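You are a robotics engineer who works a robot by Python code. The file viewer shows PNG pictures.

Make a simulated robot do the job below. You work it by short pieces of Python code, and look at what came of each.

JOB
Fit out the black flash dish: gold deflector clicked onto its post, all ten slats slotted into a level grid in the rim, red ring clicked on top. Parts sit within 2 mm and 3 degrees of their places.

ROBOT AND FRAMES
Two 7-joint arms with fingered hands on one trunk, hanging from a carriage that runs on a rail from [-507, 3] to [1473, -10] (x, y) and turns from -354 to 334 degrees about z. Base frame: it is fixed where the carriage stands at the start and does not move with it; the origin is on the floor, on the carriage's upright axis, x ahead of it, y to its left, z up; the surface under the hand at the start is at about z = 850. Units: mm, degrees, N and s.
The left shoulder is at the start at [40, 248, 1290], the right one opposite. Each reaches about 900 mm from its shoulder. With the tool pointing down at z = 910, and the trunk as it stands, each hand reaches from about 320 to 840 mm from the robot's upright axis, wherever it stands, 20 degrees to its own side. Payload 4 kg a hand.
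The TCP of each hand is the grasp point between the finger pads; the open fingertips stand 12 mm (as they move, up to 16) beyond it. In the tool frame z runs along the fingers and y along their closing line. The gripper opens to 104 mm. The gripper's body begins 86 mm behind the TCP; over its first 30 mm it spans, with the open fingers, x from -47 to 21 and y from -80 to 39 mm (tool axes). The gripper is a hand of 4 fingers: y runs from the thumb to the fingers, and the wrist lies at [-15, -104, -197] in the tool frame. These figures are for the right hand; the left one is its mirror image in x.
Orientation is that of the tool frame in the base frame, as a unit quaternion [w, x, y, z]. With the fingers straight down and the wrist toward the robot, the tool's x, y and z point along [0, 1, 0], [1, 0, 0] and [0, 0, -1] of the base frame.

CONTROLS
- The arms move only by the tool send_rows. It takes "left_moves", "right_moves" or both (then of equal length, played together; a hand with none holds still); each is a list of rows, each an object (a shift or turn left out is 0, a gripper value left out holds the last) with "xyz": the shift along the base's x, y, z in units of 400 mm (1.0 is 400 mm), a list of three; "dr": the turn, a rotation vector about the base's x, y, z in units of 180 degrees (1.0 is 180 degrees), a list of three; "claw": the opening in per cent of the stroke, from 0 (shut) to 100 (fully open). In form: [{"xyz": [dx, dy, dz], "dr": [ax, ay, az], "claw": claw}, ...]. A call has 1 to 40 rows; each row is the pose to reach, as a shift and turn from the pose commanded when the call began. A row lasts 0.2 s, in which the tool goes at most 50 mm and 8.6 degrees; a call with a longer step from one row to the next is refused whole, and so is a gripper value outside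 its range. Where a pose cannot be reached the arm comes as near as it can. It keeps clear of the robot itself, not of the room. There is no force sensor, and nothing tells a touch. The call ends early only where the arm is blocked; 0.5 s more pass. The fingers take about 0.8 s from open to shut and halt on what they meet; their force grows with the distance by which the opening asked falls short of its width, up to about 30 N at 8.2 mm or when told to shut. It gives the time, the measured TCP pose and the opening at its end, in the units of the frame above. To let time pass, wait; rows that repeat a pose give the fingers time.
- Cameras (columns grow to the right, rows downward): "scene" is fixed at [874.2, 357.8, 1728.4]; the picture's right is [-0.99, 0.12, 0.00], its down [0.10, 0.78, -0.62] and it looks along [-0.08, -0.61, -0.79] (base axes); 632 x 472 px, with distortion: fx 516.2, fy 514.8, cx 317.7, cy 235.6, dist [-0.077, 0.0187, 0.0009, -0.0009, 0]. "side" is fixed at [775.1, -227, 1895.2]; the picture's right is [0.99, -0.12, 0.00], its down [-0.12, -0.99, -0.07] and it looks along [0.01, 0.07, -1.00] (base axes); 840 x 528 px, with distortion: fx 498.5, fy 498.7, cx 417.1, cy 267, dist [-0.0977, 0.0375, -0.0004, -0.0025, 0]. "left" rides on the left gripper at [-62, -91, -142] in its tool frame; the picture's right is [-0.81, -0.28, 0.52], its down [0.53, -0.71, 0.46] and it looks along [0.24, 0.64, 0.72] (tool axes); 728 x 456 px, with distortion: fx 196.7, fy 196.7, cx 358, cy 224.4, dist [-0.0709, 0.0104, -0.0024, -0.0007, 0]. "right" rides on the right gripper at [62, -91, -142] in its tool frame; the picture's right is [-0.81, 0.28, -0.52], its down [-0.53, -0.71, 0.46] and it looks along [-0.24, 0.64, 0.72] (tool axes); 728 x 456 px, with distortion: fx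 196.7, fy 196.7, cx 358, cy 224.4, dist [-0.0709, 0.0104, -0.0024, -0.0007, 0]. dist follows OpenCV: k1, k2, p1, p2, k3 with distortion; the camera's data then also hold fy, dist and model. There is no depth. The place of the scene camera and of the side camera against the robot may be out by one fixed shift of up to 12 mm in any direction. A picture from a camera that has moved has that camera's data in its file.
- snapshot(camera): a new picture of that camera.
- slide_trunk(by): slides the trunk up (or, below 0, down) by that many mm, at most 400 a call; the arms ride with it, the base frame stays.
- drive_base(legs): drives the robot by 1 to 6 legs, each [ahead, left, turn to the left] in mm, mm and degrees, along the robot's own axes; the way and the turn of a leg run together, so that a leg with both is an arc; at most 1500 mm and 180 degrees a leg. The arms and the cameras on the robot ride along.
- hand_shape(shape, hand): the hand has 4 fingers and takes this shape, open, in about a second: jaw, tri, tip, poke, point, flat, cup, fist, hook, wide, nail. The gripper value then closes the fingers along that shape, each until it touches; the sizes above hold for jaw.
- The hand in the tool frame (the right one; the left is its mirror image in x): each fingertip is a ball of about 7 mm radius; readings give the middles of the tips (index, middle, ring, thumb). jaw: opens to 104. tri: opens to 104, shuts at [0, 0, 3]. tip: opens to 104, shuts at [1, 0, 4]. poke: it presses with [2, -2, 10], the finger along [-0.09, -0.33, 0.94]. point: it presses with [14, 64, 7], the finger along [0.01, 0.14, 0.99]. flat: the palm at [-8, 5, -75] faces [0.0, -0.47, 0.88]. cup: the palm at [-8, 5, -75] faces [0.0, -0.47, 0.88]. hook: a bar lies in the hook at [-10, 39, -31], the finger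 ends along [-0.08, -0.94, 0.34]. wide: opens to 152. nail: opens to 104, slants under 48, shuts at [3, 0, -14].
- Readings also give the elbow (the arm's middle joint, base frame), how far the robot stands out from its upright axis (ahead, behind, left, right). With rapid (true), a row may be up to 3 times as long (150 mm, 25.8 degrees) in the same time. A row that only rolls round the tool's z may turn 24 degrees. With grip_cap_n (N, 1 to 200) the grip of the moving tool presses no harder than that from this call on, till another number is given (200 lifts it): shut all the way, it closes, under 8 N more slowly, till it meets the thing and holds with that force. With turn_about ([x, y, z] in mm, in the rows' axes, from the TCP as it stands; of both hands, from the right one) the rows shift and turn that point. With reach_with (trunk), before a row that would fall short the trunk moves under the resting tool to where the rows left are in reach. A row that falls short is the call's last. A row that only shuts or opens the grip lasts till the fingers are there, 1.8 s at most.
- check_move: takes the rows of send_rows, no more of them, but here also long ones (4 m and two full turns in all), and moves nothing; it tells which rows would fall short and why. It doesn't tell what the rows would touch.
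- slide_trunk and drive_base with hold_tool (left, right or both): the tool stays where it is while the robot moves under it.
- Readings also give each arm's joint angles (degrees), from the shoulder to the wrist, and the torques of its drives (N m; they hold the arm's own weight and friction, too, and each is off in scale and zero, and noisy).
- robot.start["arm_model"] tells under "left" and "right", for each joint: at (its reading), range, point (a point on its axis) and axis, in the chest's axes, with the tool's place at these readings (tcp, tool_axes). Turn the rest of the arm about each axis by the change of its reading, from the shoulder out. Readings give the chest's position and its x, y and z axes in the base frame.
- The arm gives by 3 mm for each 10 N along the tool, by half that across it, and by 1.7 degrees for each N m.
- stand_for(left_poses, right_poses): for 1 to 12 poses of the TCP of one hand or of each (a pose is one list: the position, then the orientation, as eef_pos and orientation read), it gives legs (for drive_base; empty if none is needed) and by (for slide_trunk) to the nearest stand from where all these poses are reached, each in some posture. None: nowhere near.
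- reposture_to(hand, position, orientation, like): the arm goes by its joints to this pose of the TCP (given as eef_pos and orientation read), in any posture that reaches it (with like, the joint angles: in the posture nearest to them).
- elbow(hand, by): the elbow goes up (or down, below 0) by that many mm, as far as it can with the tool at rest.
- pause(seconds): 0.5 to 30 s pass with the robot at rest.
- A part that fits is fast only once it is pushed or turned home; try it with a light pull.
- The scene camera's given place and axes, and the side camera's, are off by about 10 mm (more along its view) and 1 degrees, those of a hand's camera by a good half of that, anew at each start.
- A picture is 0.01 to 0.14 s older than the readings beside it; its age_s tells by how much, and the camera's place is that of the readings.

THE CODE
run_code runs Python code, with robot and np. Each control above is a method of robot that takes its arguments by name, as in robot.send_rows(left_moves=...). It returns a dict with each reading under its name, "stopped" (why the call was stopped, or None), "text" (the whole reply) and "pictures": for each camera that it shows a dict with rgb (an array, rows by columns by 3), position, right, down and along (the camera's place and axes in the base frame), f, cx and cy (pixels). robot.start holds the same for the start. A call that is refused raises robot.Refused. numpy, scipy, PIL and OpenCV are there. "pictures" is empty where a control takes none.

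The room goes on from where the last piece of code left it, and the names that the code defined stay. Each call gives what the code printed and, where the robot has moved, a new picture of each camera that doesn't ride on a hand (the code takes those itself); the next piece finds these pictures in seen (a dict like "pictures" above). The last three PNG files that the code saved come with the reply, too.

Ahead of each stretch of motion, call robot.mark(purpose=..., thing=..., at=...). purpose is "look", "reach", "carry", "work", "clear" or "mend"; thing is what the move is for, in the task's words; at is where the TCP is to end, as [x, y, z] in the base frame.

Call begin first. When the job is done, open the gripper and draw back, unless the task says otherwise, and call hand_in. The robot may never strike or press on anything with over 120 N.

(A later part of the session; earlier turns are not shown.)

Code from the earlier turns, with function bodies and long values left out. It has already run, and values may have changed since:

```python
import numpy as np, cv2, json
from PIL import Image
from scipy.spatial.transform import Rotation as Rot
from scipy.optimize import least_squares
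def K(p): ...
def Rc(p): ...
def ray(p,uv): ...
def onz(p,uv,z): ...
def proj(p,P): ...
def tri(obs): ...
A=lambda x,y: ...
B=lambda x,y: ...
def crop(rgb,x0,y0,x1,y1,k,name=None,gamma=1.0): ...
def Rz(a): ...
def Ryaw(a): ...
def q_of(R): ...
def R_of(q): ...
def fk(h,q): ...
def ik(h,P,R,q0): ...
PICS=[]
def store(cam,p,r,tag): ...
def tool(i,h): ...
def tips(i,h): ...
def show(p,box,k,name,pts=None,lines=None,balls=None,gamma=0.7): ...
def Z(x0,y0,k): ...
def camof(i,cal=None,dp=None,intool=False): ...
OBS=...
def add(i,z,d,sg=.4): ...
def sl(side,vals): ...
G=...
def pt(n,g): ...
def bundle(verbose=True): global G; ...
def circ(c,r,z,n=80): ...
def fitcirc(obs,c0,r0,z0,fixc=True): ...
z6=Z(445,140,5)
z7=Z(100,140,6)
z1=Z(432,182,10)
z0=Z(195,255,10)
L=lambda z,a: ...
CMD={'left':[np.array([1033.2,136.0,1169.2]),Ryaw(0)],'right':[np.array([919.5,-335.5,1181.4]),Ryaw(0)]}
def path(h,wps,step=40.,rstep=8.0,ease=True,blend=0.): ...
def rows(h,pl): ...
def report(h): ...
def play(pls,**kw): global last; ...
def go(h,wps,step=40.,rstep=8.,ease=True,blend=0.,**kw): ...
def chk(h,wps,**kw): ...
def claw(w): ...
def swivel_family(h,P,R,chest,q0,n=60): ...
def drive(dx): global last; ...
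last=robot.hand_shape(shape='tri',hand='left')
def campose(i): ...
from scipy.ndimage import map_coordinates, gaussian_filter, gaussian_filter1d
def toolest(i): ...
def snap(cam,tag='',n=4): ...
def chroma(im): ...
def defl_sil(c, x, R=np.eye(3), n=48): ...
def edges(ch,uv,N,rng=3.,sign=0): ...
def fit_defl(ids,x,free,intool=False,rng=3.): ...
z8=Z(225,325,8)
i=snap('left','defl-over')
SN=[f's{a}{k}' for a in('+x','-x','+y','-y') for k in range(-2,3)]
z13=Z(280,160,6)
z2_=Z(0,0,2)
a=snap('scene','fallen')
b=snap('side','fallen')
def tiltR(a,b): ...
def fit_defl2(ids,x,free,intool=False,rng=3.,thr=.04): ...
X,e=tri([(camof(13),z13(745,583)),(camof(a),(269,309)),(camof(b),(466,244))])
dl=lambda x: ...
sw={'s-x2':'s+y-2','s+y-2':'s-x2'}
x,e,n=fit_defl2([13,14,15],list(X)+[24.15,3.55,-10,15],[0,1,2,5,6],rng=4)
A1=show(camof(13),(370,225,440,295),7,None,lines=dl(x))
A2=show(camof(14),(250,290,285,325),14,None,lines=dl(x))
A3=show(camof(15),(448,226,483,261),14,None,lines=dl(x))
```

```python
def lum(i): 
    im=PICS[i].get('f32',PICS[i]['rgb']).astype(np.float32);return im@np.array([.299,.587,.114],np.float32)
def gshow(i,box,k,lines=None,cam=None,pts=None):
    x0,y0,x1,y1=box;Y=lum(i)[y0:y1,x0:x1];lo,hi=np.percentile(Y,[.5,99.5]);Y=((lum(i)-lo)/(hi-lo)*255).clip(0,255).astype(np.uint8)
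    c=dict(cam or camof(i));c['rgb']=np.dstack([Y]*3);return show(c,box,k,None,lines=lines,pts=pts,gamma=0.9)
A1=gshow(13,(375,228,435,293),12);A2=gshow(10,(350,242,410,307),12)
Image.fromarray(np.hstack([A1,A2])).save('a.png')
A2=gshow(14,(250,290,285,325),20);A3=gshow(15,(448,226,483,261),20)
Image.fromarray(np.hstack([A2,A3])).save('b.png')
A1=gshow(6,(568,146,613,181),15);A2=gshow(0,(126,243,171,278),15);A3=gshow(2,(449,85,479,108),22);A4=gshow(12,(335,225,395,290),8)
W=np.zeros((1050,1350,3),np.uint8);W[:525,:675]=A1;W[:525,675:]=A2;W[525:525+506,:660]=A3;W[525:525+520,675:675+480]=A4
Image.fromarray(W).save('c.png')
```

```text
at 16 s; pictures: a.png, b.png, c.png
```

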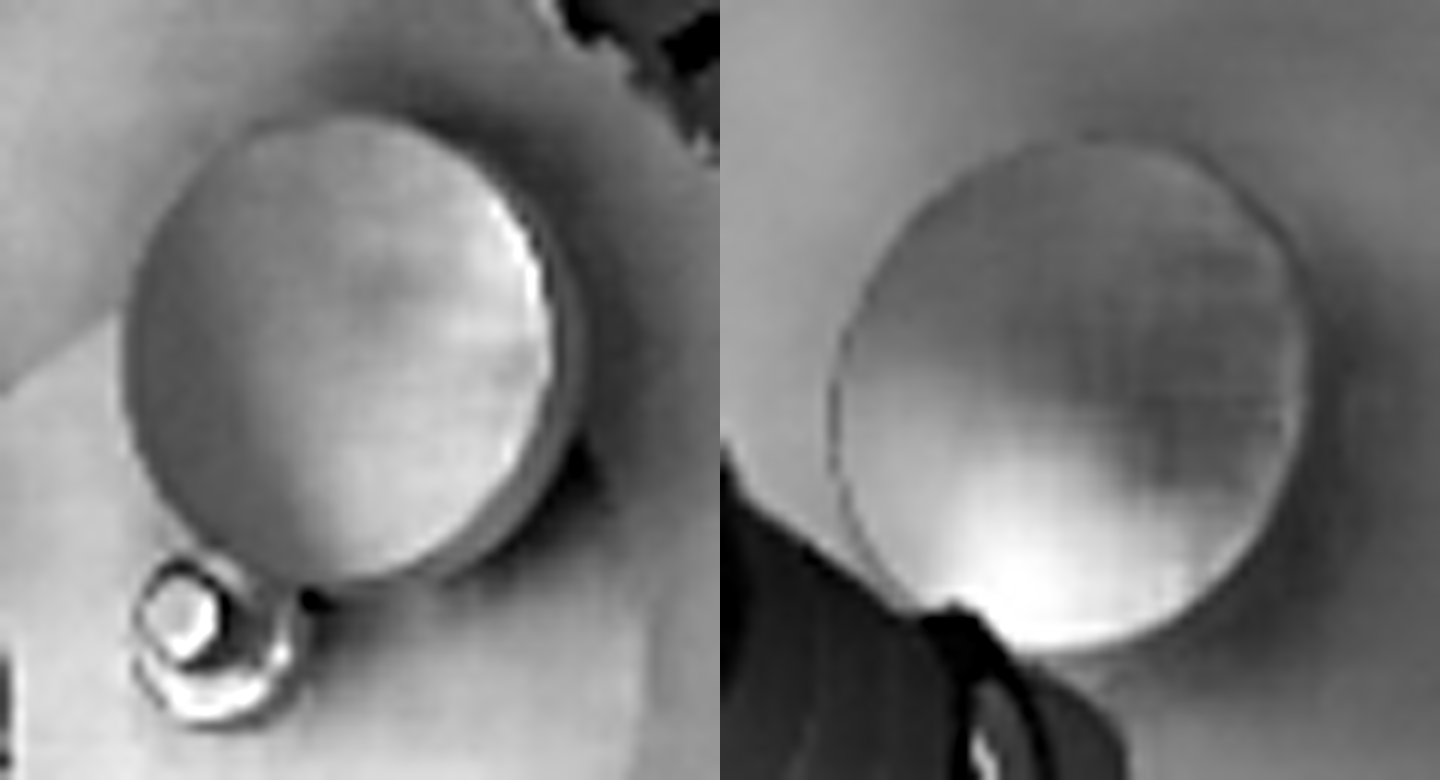

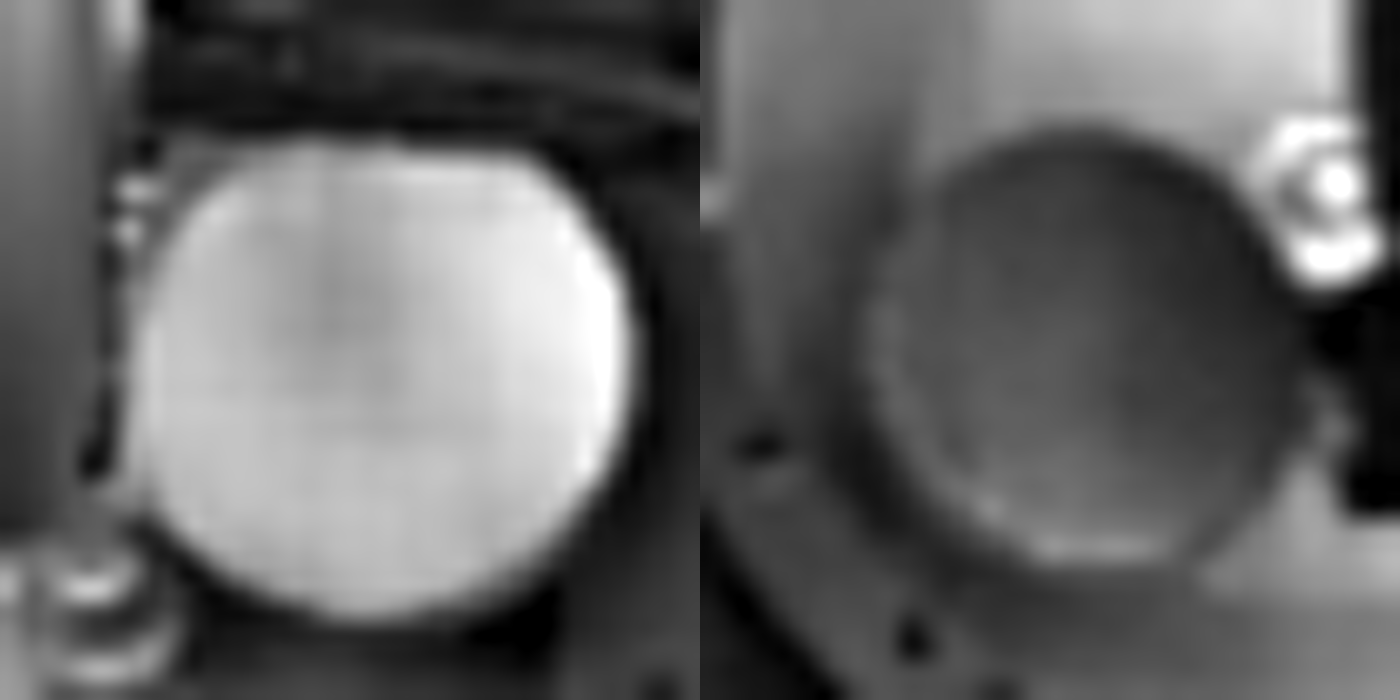

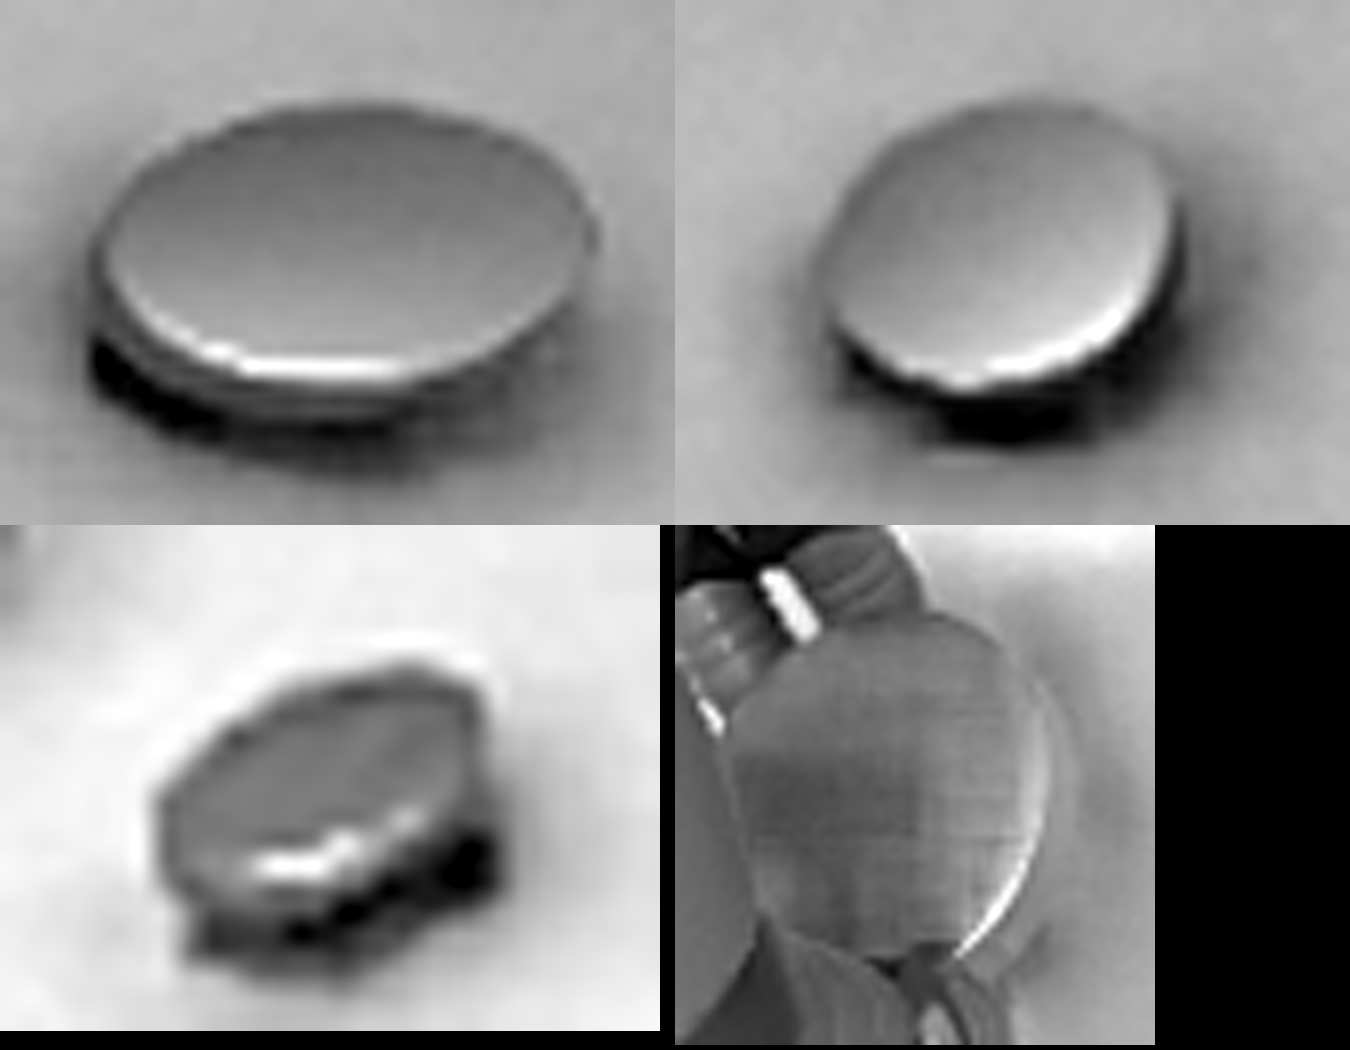

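```python
def fit_top(obs,x,free):
    x=np.array(x,float)
    def f(v):
        y=x.copy();y[free]=v;n=tiltR(y[4],y[5])[:,2];out=[]
        for i,uv in obs:
            c=camof(i);d=ray(c,uv);o=c['position'];Pp=o+d*(((y[:3]-o)@n)/(d@n))[:,None]
            out.append((np.linalg.norm(Pp-y[:3],axis=1)-y[3])/(1 if PICS[i]['cam']=='left' and i>7 else 1.7))
        return np.concatenate(out)
    r=least_squares(f,x[free],loss='soft_l1',f_scale=.4);x[free]=r.x
    return x,np.sqrt((r.fun**2).mean()),np.sqrt(np.diag(np.linalg.inv(r.jac.T@r.jac)))*.4
off=lambda a,dx:[(x-dx,y) for x,y in a]
o0=[(10,L(Z(350,242,12),off([(832,420),(860,290),(930,190),(1020,142),(1100,135),(1200,165),(1280,245),(1308,350),(1295,450),(1250,550),(1160,630),(1070,655),(850,540)],720))),
(6,L(Z(568,146,15),[(105,255),(160,170),(260,115),(370,100),(500,125),(580,185),(598,240),(560,305),(450,368),(320,385),(200,360),(130,315)])),
(0,L(Z(126,243,15),off([(815,280),(850,190),(940,120),(1040,97),(1130,130),(1175,215),(1145,310),(1060,370),(960,392),(870,360)],675))),
(1,[B(1023,583),B(1113,583),B(1068,538),B(1068,629)])]
x0_,e,sg=fit_top(o0,[1131,-283,865,23,0,0],[0,1,2,3]);print(x0_,e,sg)
o1=[(13,L(Z(375,228,12),[(120,370),(140,260),(200,170),(280,120),(350,112),(440,140),(510,205),(550,300),(550,380),(510,475),(430,555),(340,585),(250,565),(170,510),(135,440)])),
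(14,L(Z(250,290,20),[(130,400),(160,270),(230,185),(560,175),(620,270),(638,360),(610,470),(520,570),(380,622),(250,595),(160,520)])),
(15,L(Z(448,226,20),off([(865,340),(910,210),(1000,140),(1080,125),(1180,150),(1260,215),(1305,330),(1285,450),(1200,545),(1100,570),(980,530),(900,450)],700)))]
x1_,e,sg=fit_top(o1,[893,-127,884,x0_[3],-7,13],[0,1,2,3,4,5]);print(x1_,e,sg)
x1_,e,sg=fit_top(o1,[893,-127,884,x0_[3],-7,13],[0,1,2,4,5]);print(x1_,e,sg)
n=tiltR(*x1_[4:])[:,2];print('normal',n)
for t in (3,5,7):
    c=camof(13);d=ray(c,L(Z(375,228,12),[(585,350),(570,430),(520,510),(450,570)]));o=c['position'];cc=x1_[:3]-n*t;Pp=o+d*(((cc-o)@n)/(d@n))[:,None];print(t,np.linalg.norm(Pp-cc,axis=1))
    cc=x0_[:3]-[0,0,t];print('   ',np.linalg.norm(onz(camof(6),L(Z(568,146,15),[(320,425),(200,395),(120,340)]),cc[2])-cc,axis=1))
D=np.array([G['dx'],G['dy']])
print('floor',fitcirc([(13,L(z13,[(522,690),(620,570),(893,770),(700,950),(560,880),(850,870)])),(6,L(z6,[(645,765),(700,870),(920,955),(1060,850),(900,685),(760,668)])),(7,L(z7,[(328,720),(480,828),(640,680),(500,578)])),(1,L(z1,[(268,545),(470,338),(668,535),(470,742)])),(0,L(z0,[(378,680),(640,474),(828,640)]))],D,38,870))
zz=Z(375,228,12)
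print('post top',[(z,onz(camof(13),[zz(183,617)],z)[:2]-D, np.linalg.norm(np.diff(onz(camof(13),[zz(143,617),zz(223,617)],z),axis=0))) for z in(878,880,882)])
print('collar',[(z,onz(camof(13),[zz(220,642)],z)[:2]-D, np.linalg.norm(np.diff(onz(camof(13),[zz(135,642),zz(305,642)],z),axis=0))) for z in(868,870,872,874)])
print('table z from rack bottom',[ (z,onz(camof(10),[z8(1262,388),z8(820,72)],z)-[pt('rLc',G),pt('rLd',G)]) for z in (849,851,853)])
```

```text
[1130.77 -282.63  866.47   24.09    0.      0.  ] 0.28896382042002144 [0.26 0.22 0.42 0.11]
[ 894.74 -125.67  888.48   23.35   -8.07    9.47] 0.7599520031478224 [0.27 0.28 0.67 0.18 1.68 2.02]
[ 895.04 -125.92  887.06   24.09   -8.58   12.88] 0.834485409602552 [0.28 0.3  0.63 1.9  1.7 ]
normal [0.22 0.15 0.96]
3 [24.85 24.57 23.88 23.96]
    [28.22 26.55 25.28]
5 [24.06 23.77 23.2  23.54]
    [26.6  24.91 24.06]
7 [23.27 22.98 22.54 23.16]
    [24.98 23.27 22.89]
floor (array([ 41.85, 866.78]), np.float64(0.8974186965257461))
post top [(878, array([ 0.67, -1.36]), np.float64(8.743054595787145)), (880, array([ 0.11, -0.51]), np.float64(8.664297247123544)), (882, array([-0.45,  0.34]), np.float64(8.585539898460146))]
collar [(868, array([ 0.79, -1.25]), np.float64(19.011295479882953)), (870, array([ 0.26, -0.44]), np.float64(18.847422739722155)), (872, array([-0.28,  0.37]), np.float64(18.683549999561347)), (874, array([-0.81,  1.18]), np.float64(18.519677259400442))]
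table z from rack bottom [(849, array([[  0.92,   0.12, -12.77],
       [  1.  ,  -0.38, -12.77]])), (851, array([[  0.19,  -0.51, -10.77],
       [ -0.49,  -1.  , -10.77]])), (853, array([[-0.54, -1.15, -8.77],
       [-1.98, -1.63, -8.77]]))]
at 16 s; pictures: none, as the robot has not moved
```

```python
Rt=tiltR(-8.3,11.3);n=Rt[:,2];Rg=Rt@Ryaw(-53)
Cd=np.array([894.9,-125.8,887.5])-2.5*n
Pg=Cd+3.0*n+1.5*Rg[:,0]+0.8*Rg[:,1];print(Pg,n)
OFF=np.array([-0.2,-0.6,-2.0]) # measured minus commanded here
robot.mark(purpose='mend',thing='gold deflector',at=[float(v) for v in Pg])
go('left',[(Pg+n*45-OFF,Rot.from_matrix([Rg,Rg,Ryaw(-90)]).mean().as_matrix(),claw(52)),(Pg+n*16-OFF,Rg,claw(52))],step=25,blend=.5)
i=snap('left','re-pre',n=3);print(i,campose(i)[0],Pg+n*16)
c=camof(i)
top=circ([0,0],23.8,0)@Rt.T+Cd+2.5*n
show(c,(310,180,450,320),8,'a.png',lines=[top],balls=np.array(last['left_fingertips'])[[0,1,3]]@campose(i)[1].T+campose(i)[0],gamma=0.7);
```

```text
[ 896.64 -125.49  887.62] [0.2  0.14 0.97]
left t 17.9 stop None cmd [ 899.96 -122.6   905.14] err [-0.16 -1.6  -2.24] rot [-0.3   0.24 -0.08] w 51.6
   tips [[-8.2, 33.5, 4.0], [9.6, 33.2, 2.7], [25.1, -7.4, -56.4], [0.1, -33.9, 3.8]] q [45.9, 24.4, -89.7, 122.6, 28.8, -60.5, 51.3] tq [11.31, -2.1, 6.31, 5.48, -0.34, 0.83, 0.15] elb [902.5, 350.0, 1076.5]
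16 [ 898.98 -124.52  904.06] [ 899.76 -123.2   903.14]
at 18 s; pictures: scene, side, a.png
```

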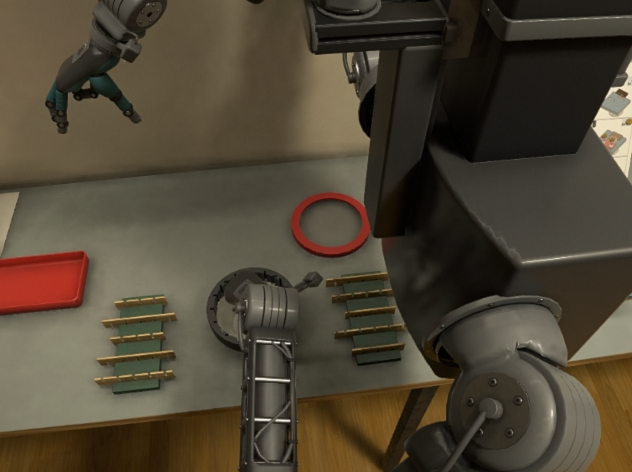

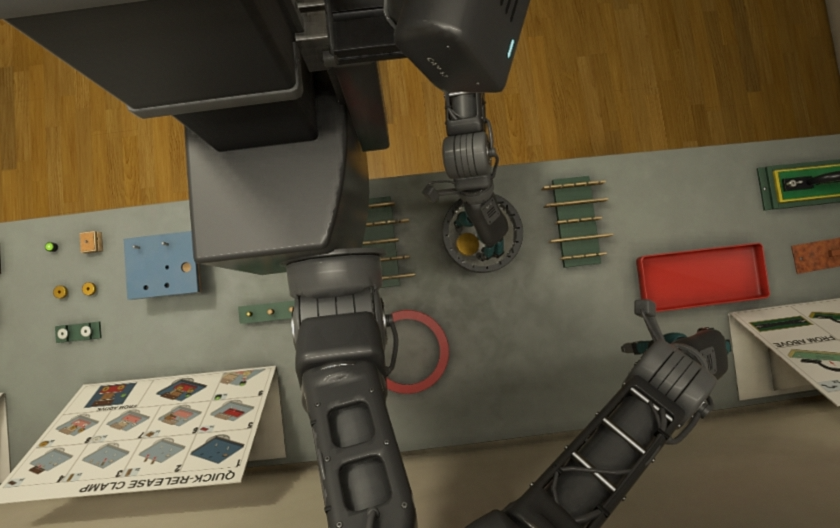

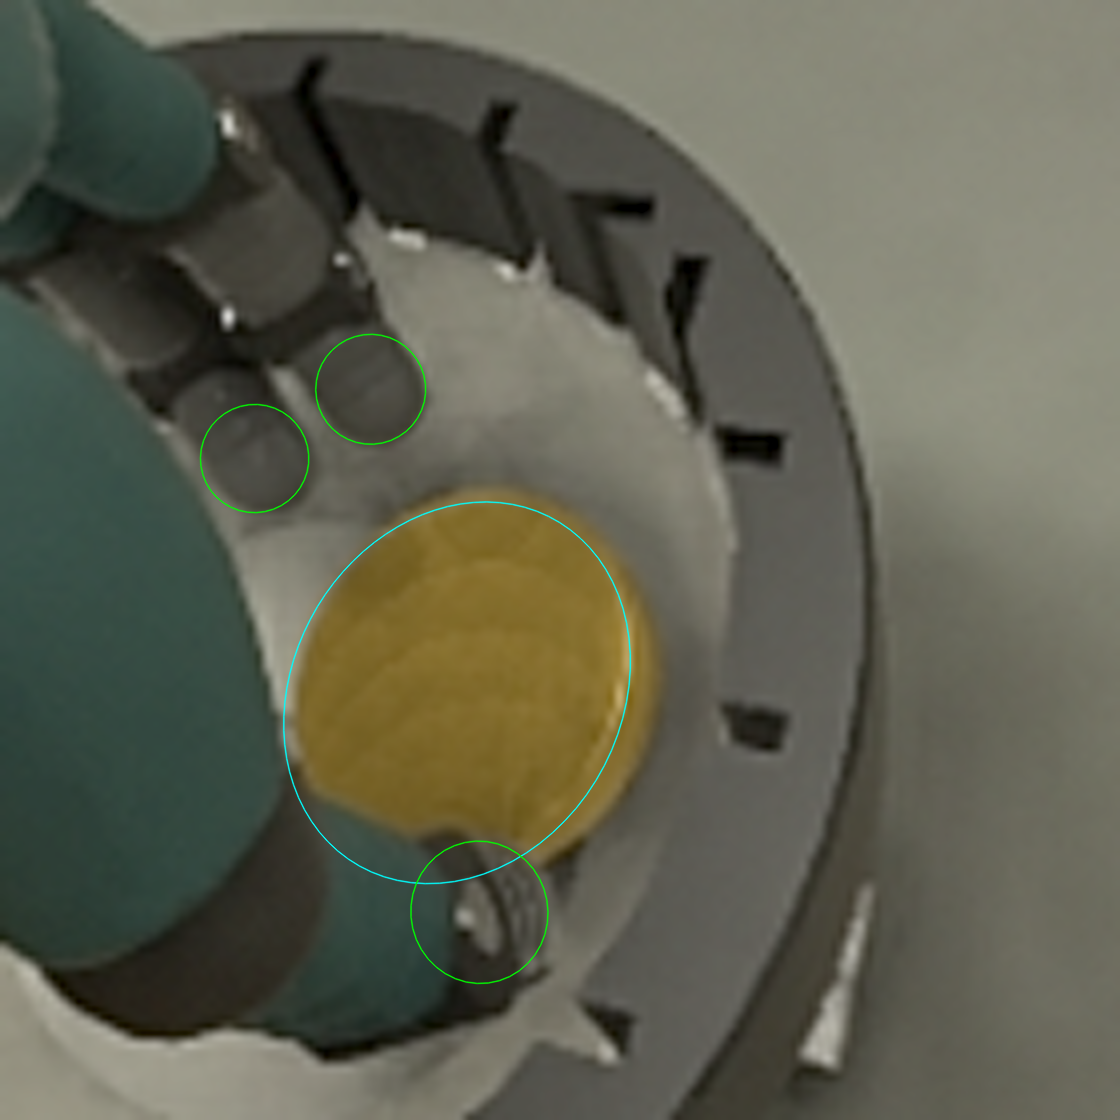

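```python
def rect(i,z,c,half,k=8,cam=None,gamma=.6,yaw=0):
    cam=cam or camof(i);t=(np.arange(int(2*half*k))+.5)/k-half;Xg,Yg=np.meshgrid(t,-t)
    Pp=np.c_[Xg.ravel(),Yg.ravel(),np.zeros(Xg.size)]@Rz(yaw).T+[c[0],c[1],z]
    uv=proj(cam,Pp).astype(np.float32).reshape(*Xg.shape,2)
    im=cv2.remap(PICS[i].get('f32',PICS[i]['rgb'].astype(np.float32)).astype(np.float32),uv[...,0],uv[...,1],cv2.INTER_CUBIC)
    return ((im/255).clip(0,1)**gamma*255).astype(np.uint8)
def drawslots(a,half,k,w=3.6):
    f=lambda x,y:(int(round(((x+half)*k-.5)*16)),int(round(((half-y)*k-.5)*16)))
    for kk in range(-2,3):
        e=G['e%d'%abs(kk)];y=kk*G['p']
        for sg in(1,-1):
            for sw_ in(0,1):
                q=[(sg*(e-5),y-w/2),(sg*e,y-w/2),(sg*e,y+w/2),(sg*(e-5),y+w/2)]
                q=[f(*(p_[::-1] if sw_ else p_)) for p_ in q];cv2.polylines(a,[np.array(q,np.int32)],False,(0,255,255),1,cv2.LINE_AA,4)
    cv2.circle(a,f(0,0),int(79*k*16),(0,255,255),1,cv2.LINE_AA,4);return a
Image.fromarray(drawslots(rect(16,G['dz'],D,85,7,yaw=G['dyaw']),85,7)).save('a.png')
Image.fromarray(drawslots(rect(13,G['dz'],D,85,7,yaw=G['dyaw']),85,7)).save('b.png')
```

```text
at 18 s; pictures: a.png, b.png
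```

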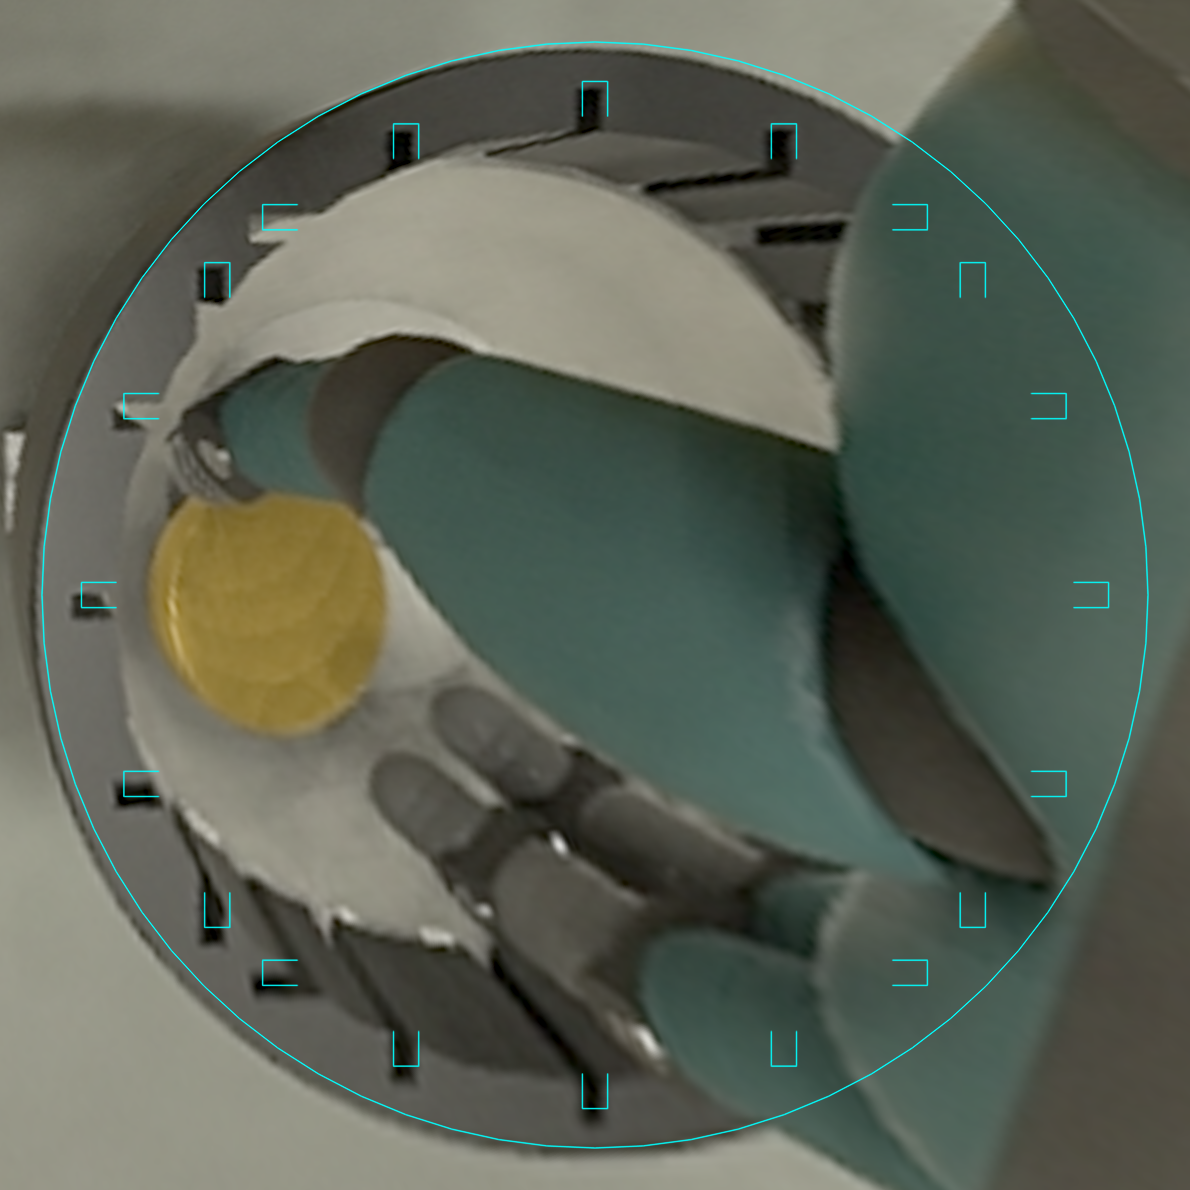

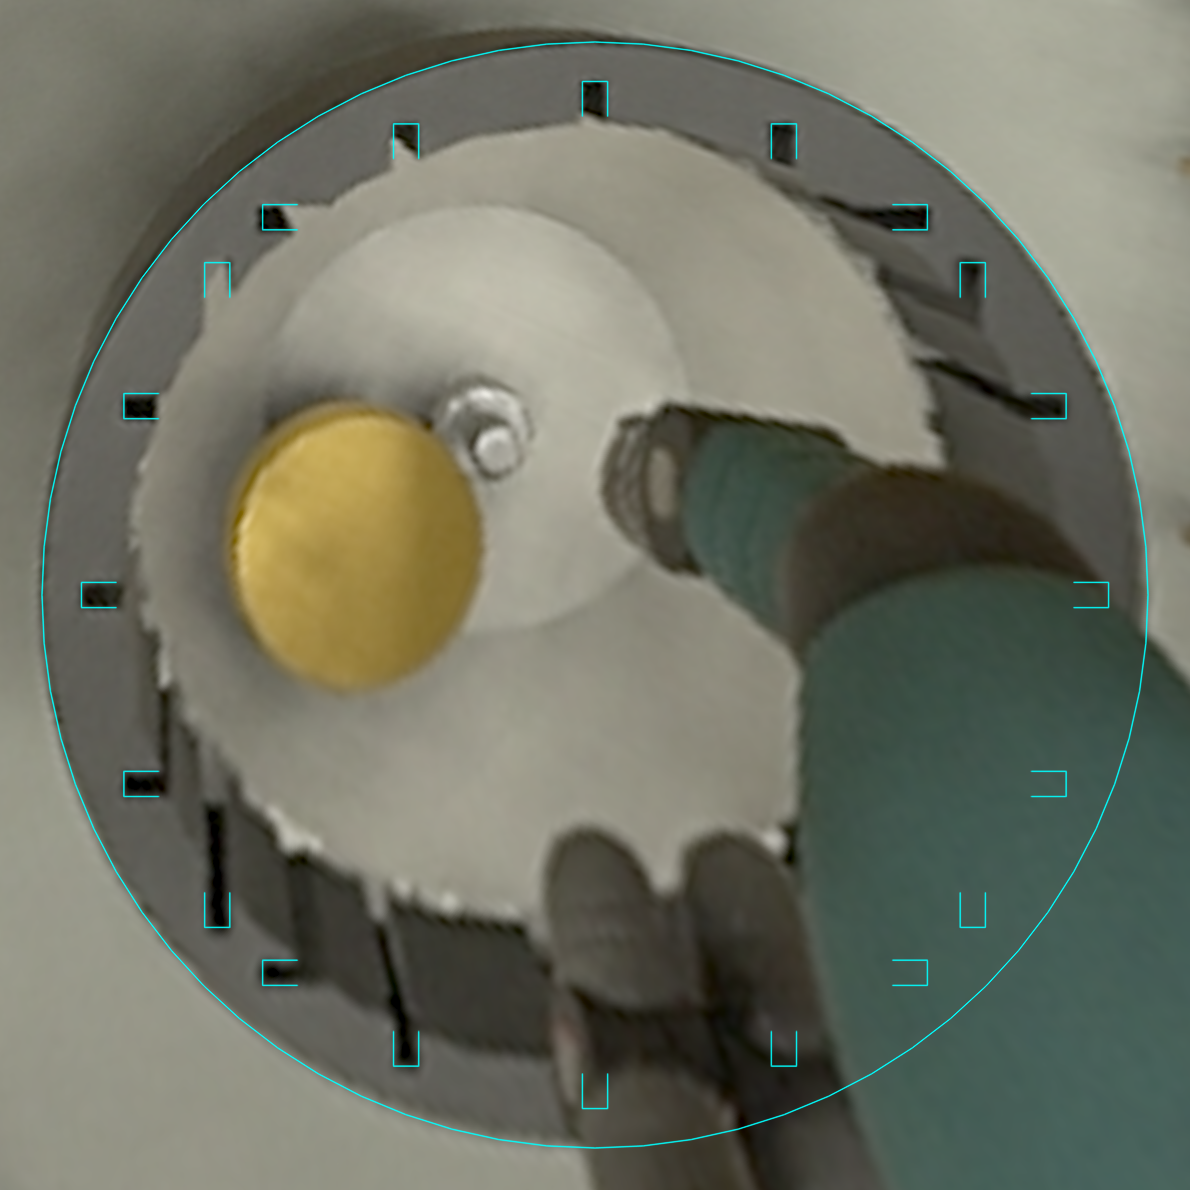

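```python
from scipy.ndimage import spline_filter
HM=np.zeros((456,728),np.uint8)
cv2.fillPoly(HM,[(np.array([(0,300),(250,360),(330,380),(480,345),(600,322),(640,340),(700,380),(735,440),(738,485),(700,510),(700,535),(765,550),(770,605),(775,635),(720,650),(640,620),(555,545),(480,635),(400,745),(300,912),(0,912)])/2).astype(np.int32)],1)
def inmask(uv,M):
    u=np.round(uv).astype(int);ok=(u[:,0]>3)&(u[:,0]<M.shape[1]-4)&(u[:,1]>3)&(u[:,1]<M.shape[0]-4)
    out=np.ones(len(uv),bool);out[ok]=M[u[ok,1],u[ok,0]]>0;return out
def lumS(i):
    if 'LS' not in PICS[i]: PICS[i]['LS']=spline_filter(lum(i),3)
    return PICS[i]['LS']
def edgesL(i,uv,N,rng=2.,sg=.35):
    t=np.arange(-rng-.25,rng+.26,.25);X=uv[:,None,:]+t[None,:,None]*N[:,None,:]
    pr=map_coordinates(lumS(i),[X[...,1],X[...,0]],order=3,mode='nearest',prefilter=False)
    g=gaussian_filter1d(pr,sg*4,axis=1,order=1,mode='nearest')*4;ga=np.abs(g)
    pk=(ga[:,1:-1]>=ga[:,:-2])&(ga[:,1:-1]>=ga[:,2:]);sc_=np.where(pk,ga[:,1:-1]*np.exp(-.5*(t[1:-1]/(rng*.7))**2),0)
    k=sc_.argmax(1)+1;ii=np.arange(len(k));a,b,c_=ga[ii,k-1],ga[ii,k],ga[ii,k+1];ok=sc_.max(1)>0
    d=np.where(ok,(a-c_)/(2*(a-2*b+c_)-1e-9),0)
    return t[k]+d*.25,np.where(ok,b,0)
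DM={'p':27.0,'w':3.6,'e0':73.4,'e1':67.3,'e2':47.5,'R':79.0}
def dish_edges(m,skip=()):
    P=[];T=[];tag=[]
    for ax in 'xy':
        for kk in range(-2,3):
            if (ax,kk) in skip: continue
            e=m['e%d'%abs(kk)];y=kk*m['p']
            for sg in(1,-1):
                q=[((sg*(e-d),y+s_*m['w']/2),(1,0)) for d in(1.2,2.2,3.2,4.2) for s_ in(1,-1)]+[((sg*e,y+d),(0,1)) for d in(-.5,.5)]
                for p_,t_ in q:
                    P.append(p_ if ax=='x' else p_[::-1]);T.append(t_ if ax=='x' else t_[::-1]);tag.append(0)
    for a in np.linspace(0,2*np.pi,150,endpoint=False): P.append((m['R']*np.cos(a),m['R']*np.sin(a)));T.append((-np.sin(a),np.cos(a)));tag.append(1)
    z=np.zeros((len(P),1));return np.c_[P,z],np.c_[T,z],np.array(tag)
def dishT(g=None):
    g=g or G;return Rz(g['dyaw']),np.array([g['dx'],g['dy'],g['dz']])
def measure(i,cam,P,T,rng,mask,thr=4):
    uv=proj(cam,P);d=proj(cam,P+T*.3)-uv;d/=np.linalg.norm(d,axis=1)[:,None];N=np.c_[-d[:,1],d[:,0]]
    front=((P-cam['position'])@cam['along'])/np.linalg.norm(P-cam['position'],axis=1)>.42
    o,g=edgesL(i,uv,N,rng);ok=(g>thr)&~inmask(uv,mask)&front
    return N,(uv*N).sum(1)+o,ok
def pnp_dish(i,mask=None,skip=(),prior=(1.5,.12),verbose=True):
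    mask=HM if mask is None else mask;Rd,td=dishT();P,T,tag=dish_edges(DM,skip);P=P@Rd.T+td;T=T@Rd.T
    # coarse search
    Y=gaussian_filter(lum(i),.6);gy,gx=np.gradient(Y);best=None
    for dx in np.arange(-2.5,2.6,.5):
        for dy in np.arange(-2.5,2.6,.5):
            cam=camof(i,dp=np.array([dx,dy,0,0,0,0]));uv=proj(cam,P);d=proj(cam,P+T*.3)-uv;d/=np.linalg.norm(d,axis=1)[:,None];ok=~inmask(uv,mask)
            v=np.abs(map_coordinates(gx,uv[ok].T[::-1],order=1)*d[ok,1]-map_coordinates(gy,uv[ok].T[::-1],order=1)*d[ok,0]);v=np.sqrt(v).mean()
            if best is None or v>best[0]:best=(v,dx,dy)
    dp=np.array([best[1],best[2],0,0,0,0.])
    for rng in(2.,1.5,1.2,1.2):
        N,m,ok=measure(i,camof(i,dp=dp),P,T,rng,mask)
        f=lambda x:np.r_[((proj(camof(i,dp=x),P[ok])*N[ok]).sum(1)-m[ok])/.4,x[:3]/prior[0],x[3:]/prior[1]]
        r=least_squares(f,dp,loss='soft_l1');dp=r.x
    PICS[i]['dp']=dp;PICS[i]['dishm']=(N,m,ok,skip)
    if verbose: print('pnp',i,'dp',dp,'n',ok.sum(),'med',round(np.median(np.abs(r.fun[:-6]))*.4,2),'hand',handof(i)[0])
    return dp
def handof(i):
    P,R=campose(i);dp=PICS[i].get('dp',np.zeros(6));return P+dp[:3],Rot.from_rotvec(np.radians(dp[3:])).as_matrix()@R
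for i in(13,16): pnp_dish(i)
# refine the dish's own dimensions and the camera mount from the close views
def refine_dims(ids):
    keys=list(DM);Rd,td=dishT()
    def f(x):
        m=dict(zip(keys,x));m['p']=x[0];out=[]
        for j,i in enumerate(ids):
            dp=x[len(keys)+6*j:len(keys)+6*j+6];N,mm,ok,skip=PICS[i]['dishm'];P,_,_=dish_edges(m,skip);P=P@Rd.T+td
            out+=[((proj(camof(i,dp=dp),P[ok])*N[ok]).sum(1)-mm[ok])/.4,dp[:3]/.8,dp[3:]/.12]
        return np.concatenate(out+[[(x[0]-26.98)/.05]])
    r=least_squares(f,np.r_[[DM[k] for k in keys],np.concatenate([PICS[i]['dp'] for i in ids])],loss='soft_l1')
    return dict(zip(keys,r.x[:len(keys)].round(2).tolist()))
DM.update(refine_dims([13,16]));print(DM)
for i in(13,16): pnp_dish(i)
Image.fromarray(gshow(16,(335,230,405,300),12)).save('a.png')
```

```text
pnp 13 dp [ 0.21  0.57  0.79 -0.17 -0.06 -0.04] n 247 med 0.22 hand [ 921.71 -110.81  958.13]
pnp 16 dp [ 1.3   1.17 -0.76  0.01 -0.42 -0.12] n 199 med 0.28 hand [ 900.28 -123.35  903.3 ]
{'p': 26.97, 'w': 3.55, 'e0': 73.78, 'e1': 67.7, 'e2': 48.21, 'R': 79.13}
pnp 13 dp [ 0.06  0.67  1.11 -0.1  -0.08 -0.04] n 247 med 0.17 hand [ 921.56 -110.71  958.45]
pnp 16 dp [ 1.05  1.37 -0.44 -0.06 -0.21 -0.16] n 200 med 0.24 hand [ 900.03 -123.15  903.61]
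at 18 s; pictures: a.png
```

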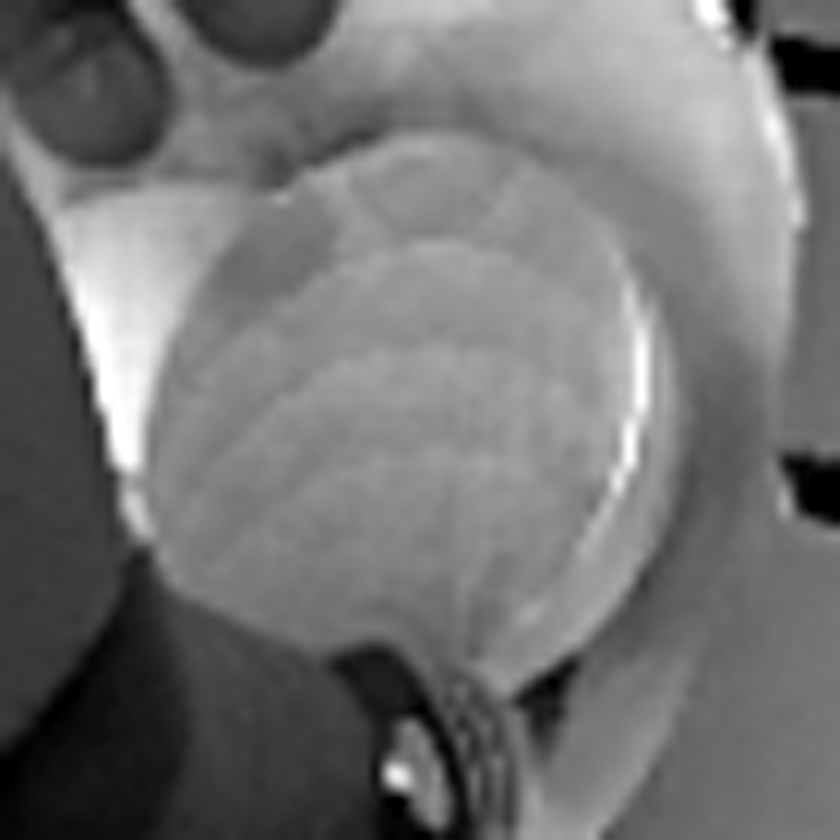

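```python
o2=o1+[(16,L(Z(335,230,12),[(145,470),(165,350),(215,265),(285,195),(360,145),(440,130),(520,150),(590,200),(640,290),(655,380),(640,470),(590,565),(530,635),(150,545)]))]
x2_,e,sg=fit_top(o2,x1_,[0,1,2,3,4,5]);print(x2_,e,sg)
x3_,e,sg=fit_top([o2[0],o2[3]],x1_,[0,1,2,3,4,5]);print(x3_,e,sg)
for xx in(x2_,x3_):
    Ph,Rh=handof(16);print('in tool',Rh.T@(xx[:3]-Ph),Rh.T@tiltR(*xx[4:])[:,2])
    nn=tiltR(*xx[4:])[:,2];c=camof(16);d=ray(c,L(Z(335,230,12),[(690,420),(670,530),(610,620),(530,690)]));o=c['position']
    for t in(4,5,6,7):
        cc=xx[:3]-nn*t;Pp=o+d*(((cc-o)@nn)/(d@nn))[:,None];print(t,np.linalg.norm(Pp-cc,axis=1))
```

```text
[ 894.94 -125.73  888.23   23.51   -8.6    12.15] 0.6640842504551182 [0.21 0.24 0.53 0.15 0.98 0.88]
[ 895.64 -126.75  886.5    23.53   -8.39   11.39] 0.2670812370166434 [0.26 0.41 0.8  0.18 1.12 0.92]
in tool [-1.66 -0.99 16.3 ] [ 0.01  0.01 -1.  ]
4 [24.83 25.53 25.2  25.14]
5 [24.37 25.   24.68 24.7 ]
6 [23.91 24.48 24.15 24.25]
7 [23.46 23.95 23.63 23.82]
in tool [-1.28  0.24 17.98] [-0.  0. -1.]
4 [24.92 25.74 25.54 25.62]
5 [24.47 25.22 25.03 25.19]
6 [24.03 24.71 24.52 24.76]
7 [23.59 24.2  24.02 24.33]
at 18 s; pictures: none, as the robot has not moved
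```

```python
P=CMD['left'][0]-n*17.2
play({'left':path('left',[(P,None,None)],step=9)+[(P,Rg,0)]},grip_cap_n=6)
i=snap('left','re-grip',n=1);print(i,robot.snapshot.__name__ if False else '')
pnp_dish(i);c=camof(i);Ph,Rh=handof(i)
top=circ([0,0],23.6,0)@Rt.T+(x2_[:3]+x3_[:3])/2
show(c,(310,180,450,320),8,'a.png',lines=[top],balls=np.array(last['left_fingertips'])[[0,1,3]]@Rh.T+Ph,gamma=0.7);
```

```text
left t 19.8 stop None cmd [ 896.61 -125.06  888.46] err [ 1.19 -0.64 -1.96] rot [-0.14  0.04 -0.34] w 43.8
   tips [[-9.2, 28.6, 3.8], [8.6, 28.1, 3.2], [25.1, -7.4, -56.4], [0.2, -28.8, 2.5]] q [45.4, 24.1, -91.4, 120.9, 27.2, -58.6, 51.7] tq [10.29, -2.36, 6.04, 5.85, -0.29, 0.76, 0.19] elb [900.1, 349.7, 1071.2]
17 
pnp 17 dp [ 0.31  0.84  0.53 -0.06 -0.16 -0.18] n 187 med 0.21 hand [ 898.1  -124.86  887.32]
at 20 s; pictures: scene, side, a.png
```

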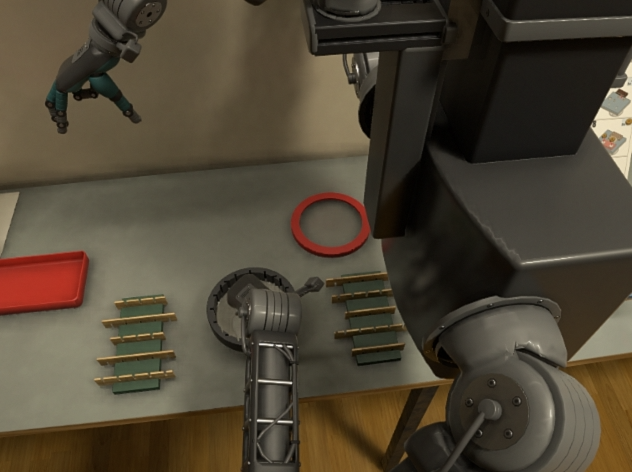

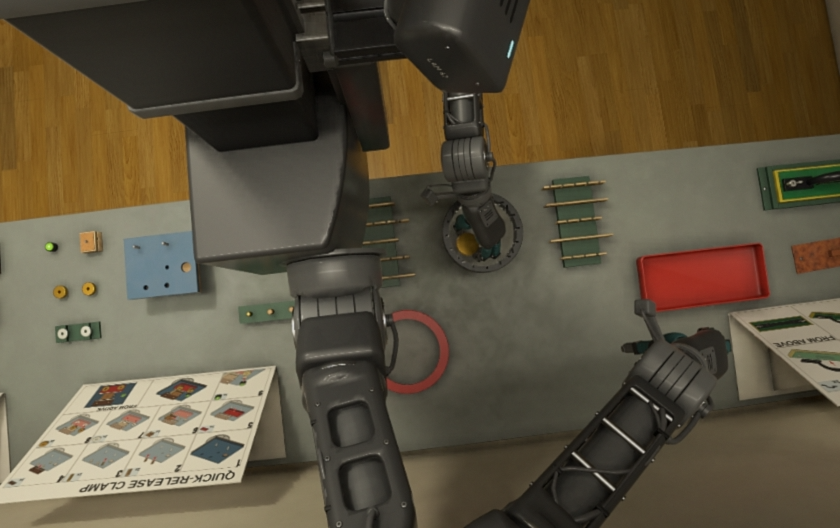

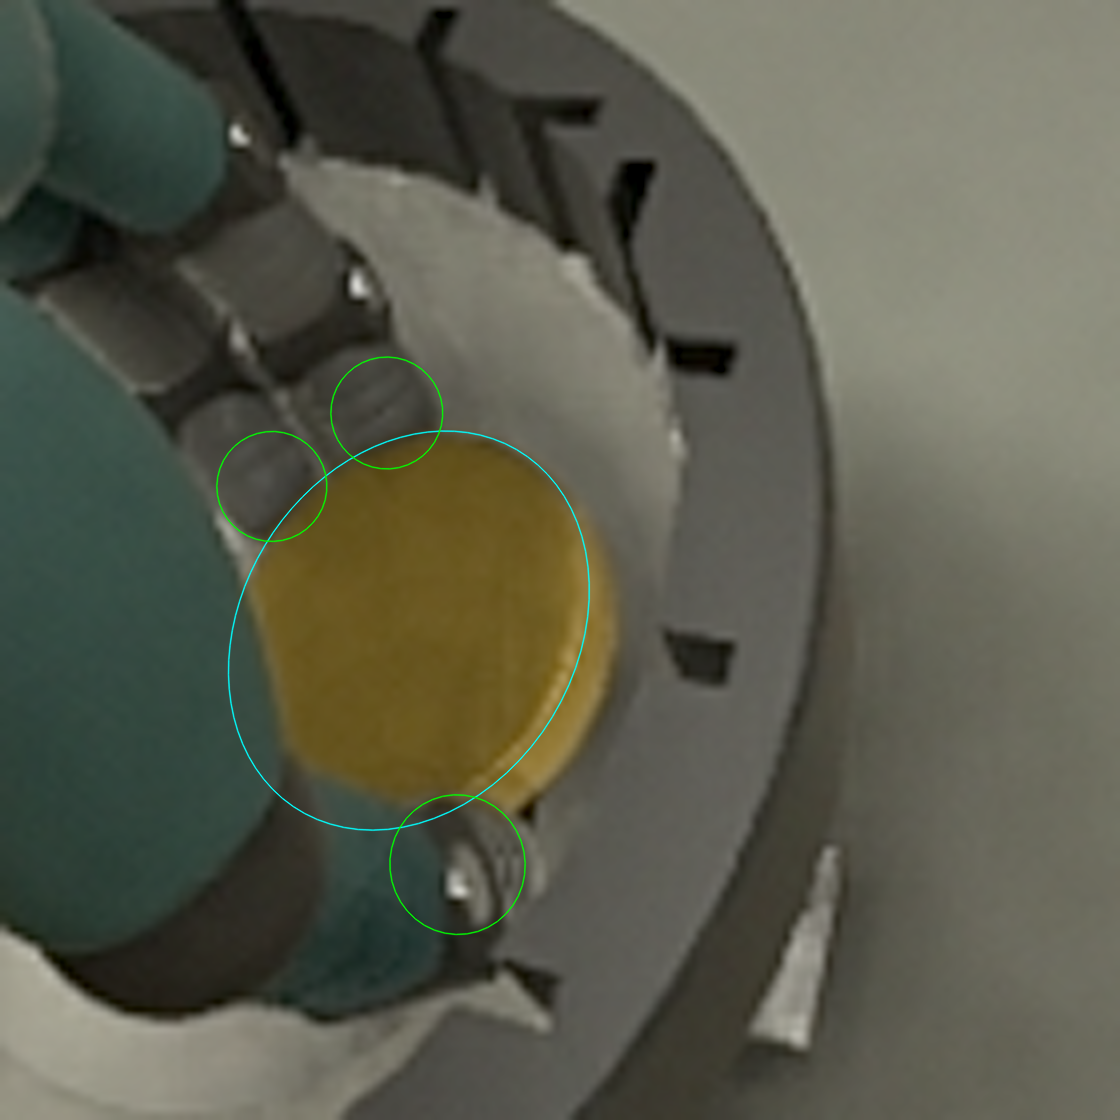

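```python
robot.mark(purpose='carry',thing='gold deflector',at=[923,-110,888])
R=Ryaw(-53);OFF=np.array([0.,-0.3,-1.5])
Pa=np.r_[D,905]-R@[-2.3,0,0]-OFF
go('left',[(P+n*15,Rg,None),(Pa,R,None)],step=9,rstep=5,blend=.5)
i=snap('left','defl-above',n=1);print(i)
pnp_dish(i);c=camof(i);Ph,Rh=handof(i)
top=circ([-2.3,0],23.6,0.5)@Rh.T+Ph
show(c,(310,180,450,320),8,'a.png',lines=[top,circ(D,4.3,881),circ(D,9.4,871)],balls=np.array(last['left_fingertips'])[[0,1,3]]@Rh.T+Ph,gamma=0.7);
Image.fromarray(gshow(i,(330,225,400,295),12)).save('b.png')
```

```text
left t 21.5 stop None cmd [ 923.46 -109.29  906.5 ] err [ 0.94 -0.71 -2.4 ] rot [ 0.07  0.14 -0.17] w 42.1
   tips [[-9.4, 28.4, 3.9], [8.9, 26.5, 4.4], [24.8, -5.8, -66.4], [-0.1, -28.0, 3.1]] q [49.7, 21.2, -92.8, 123.5, 21.1, -71.8, 51.0] tq [11.02, -3.32, 6.44, 5.06, -0.54, 0.69, 0.19] elb [919.6, 331.6, 1083.9]
18
pnp 18 dp [ 0.45  0.12  1.16 -0.01 -0.08 -0.07] n 257 med 0.21 hand [ 923.67 -108.84  906.46]
at 22 s; pictures: scene, side, a.png, b.png
```

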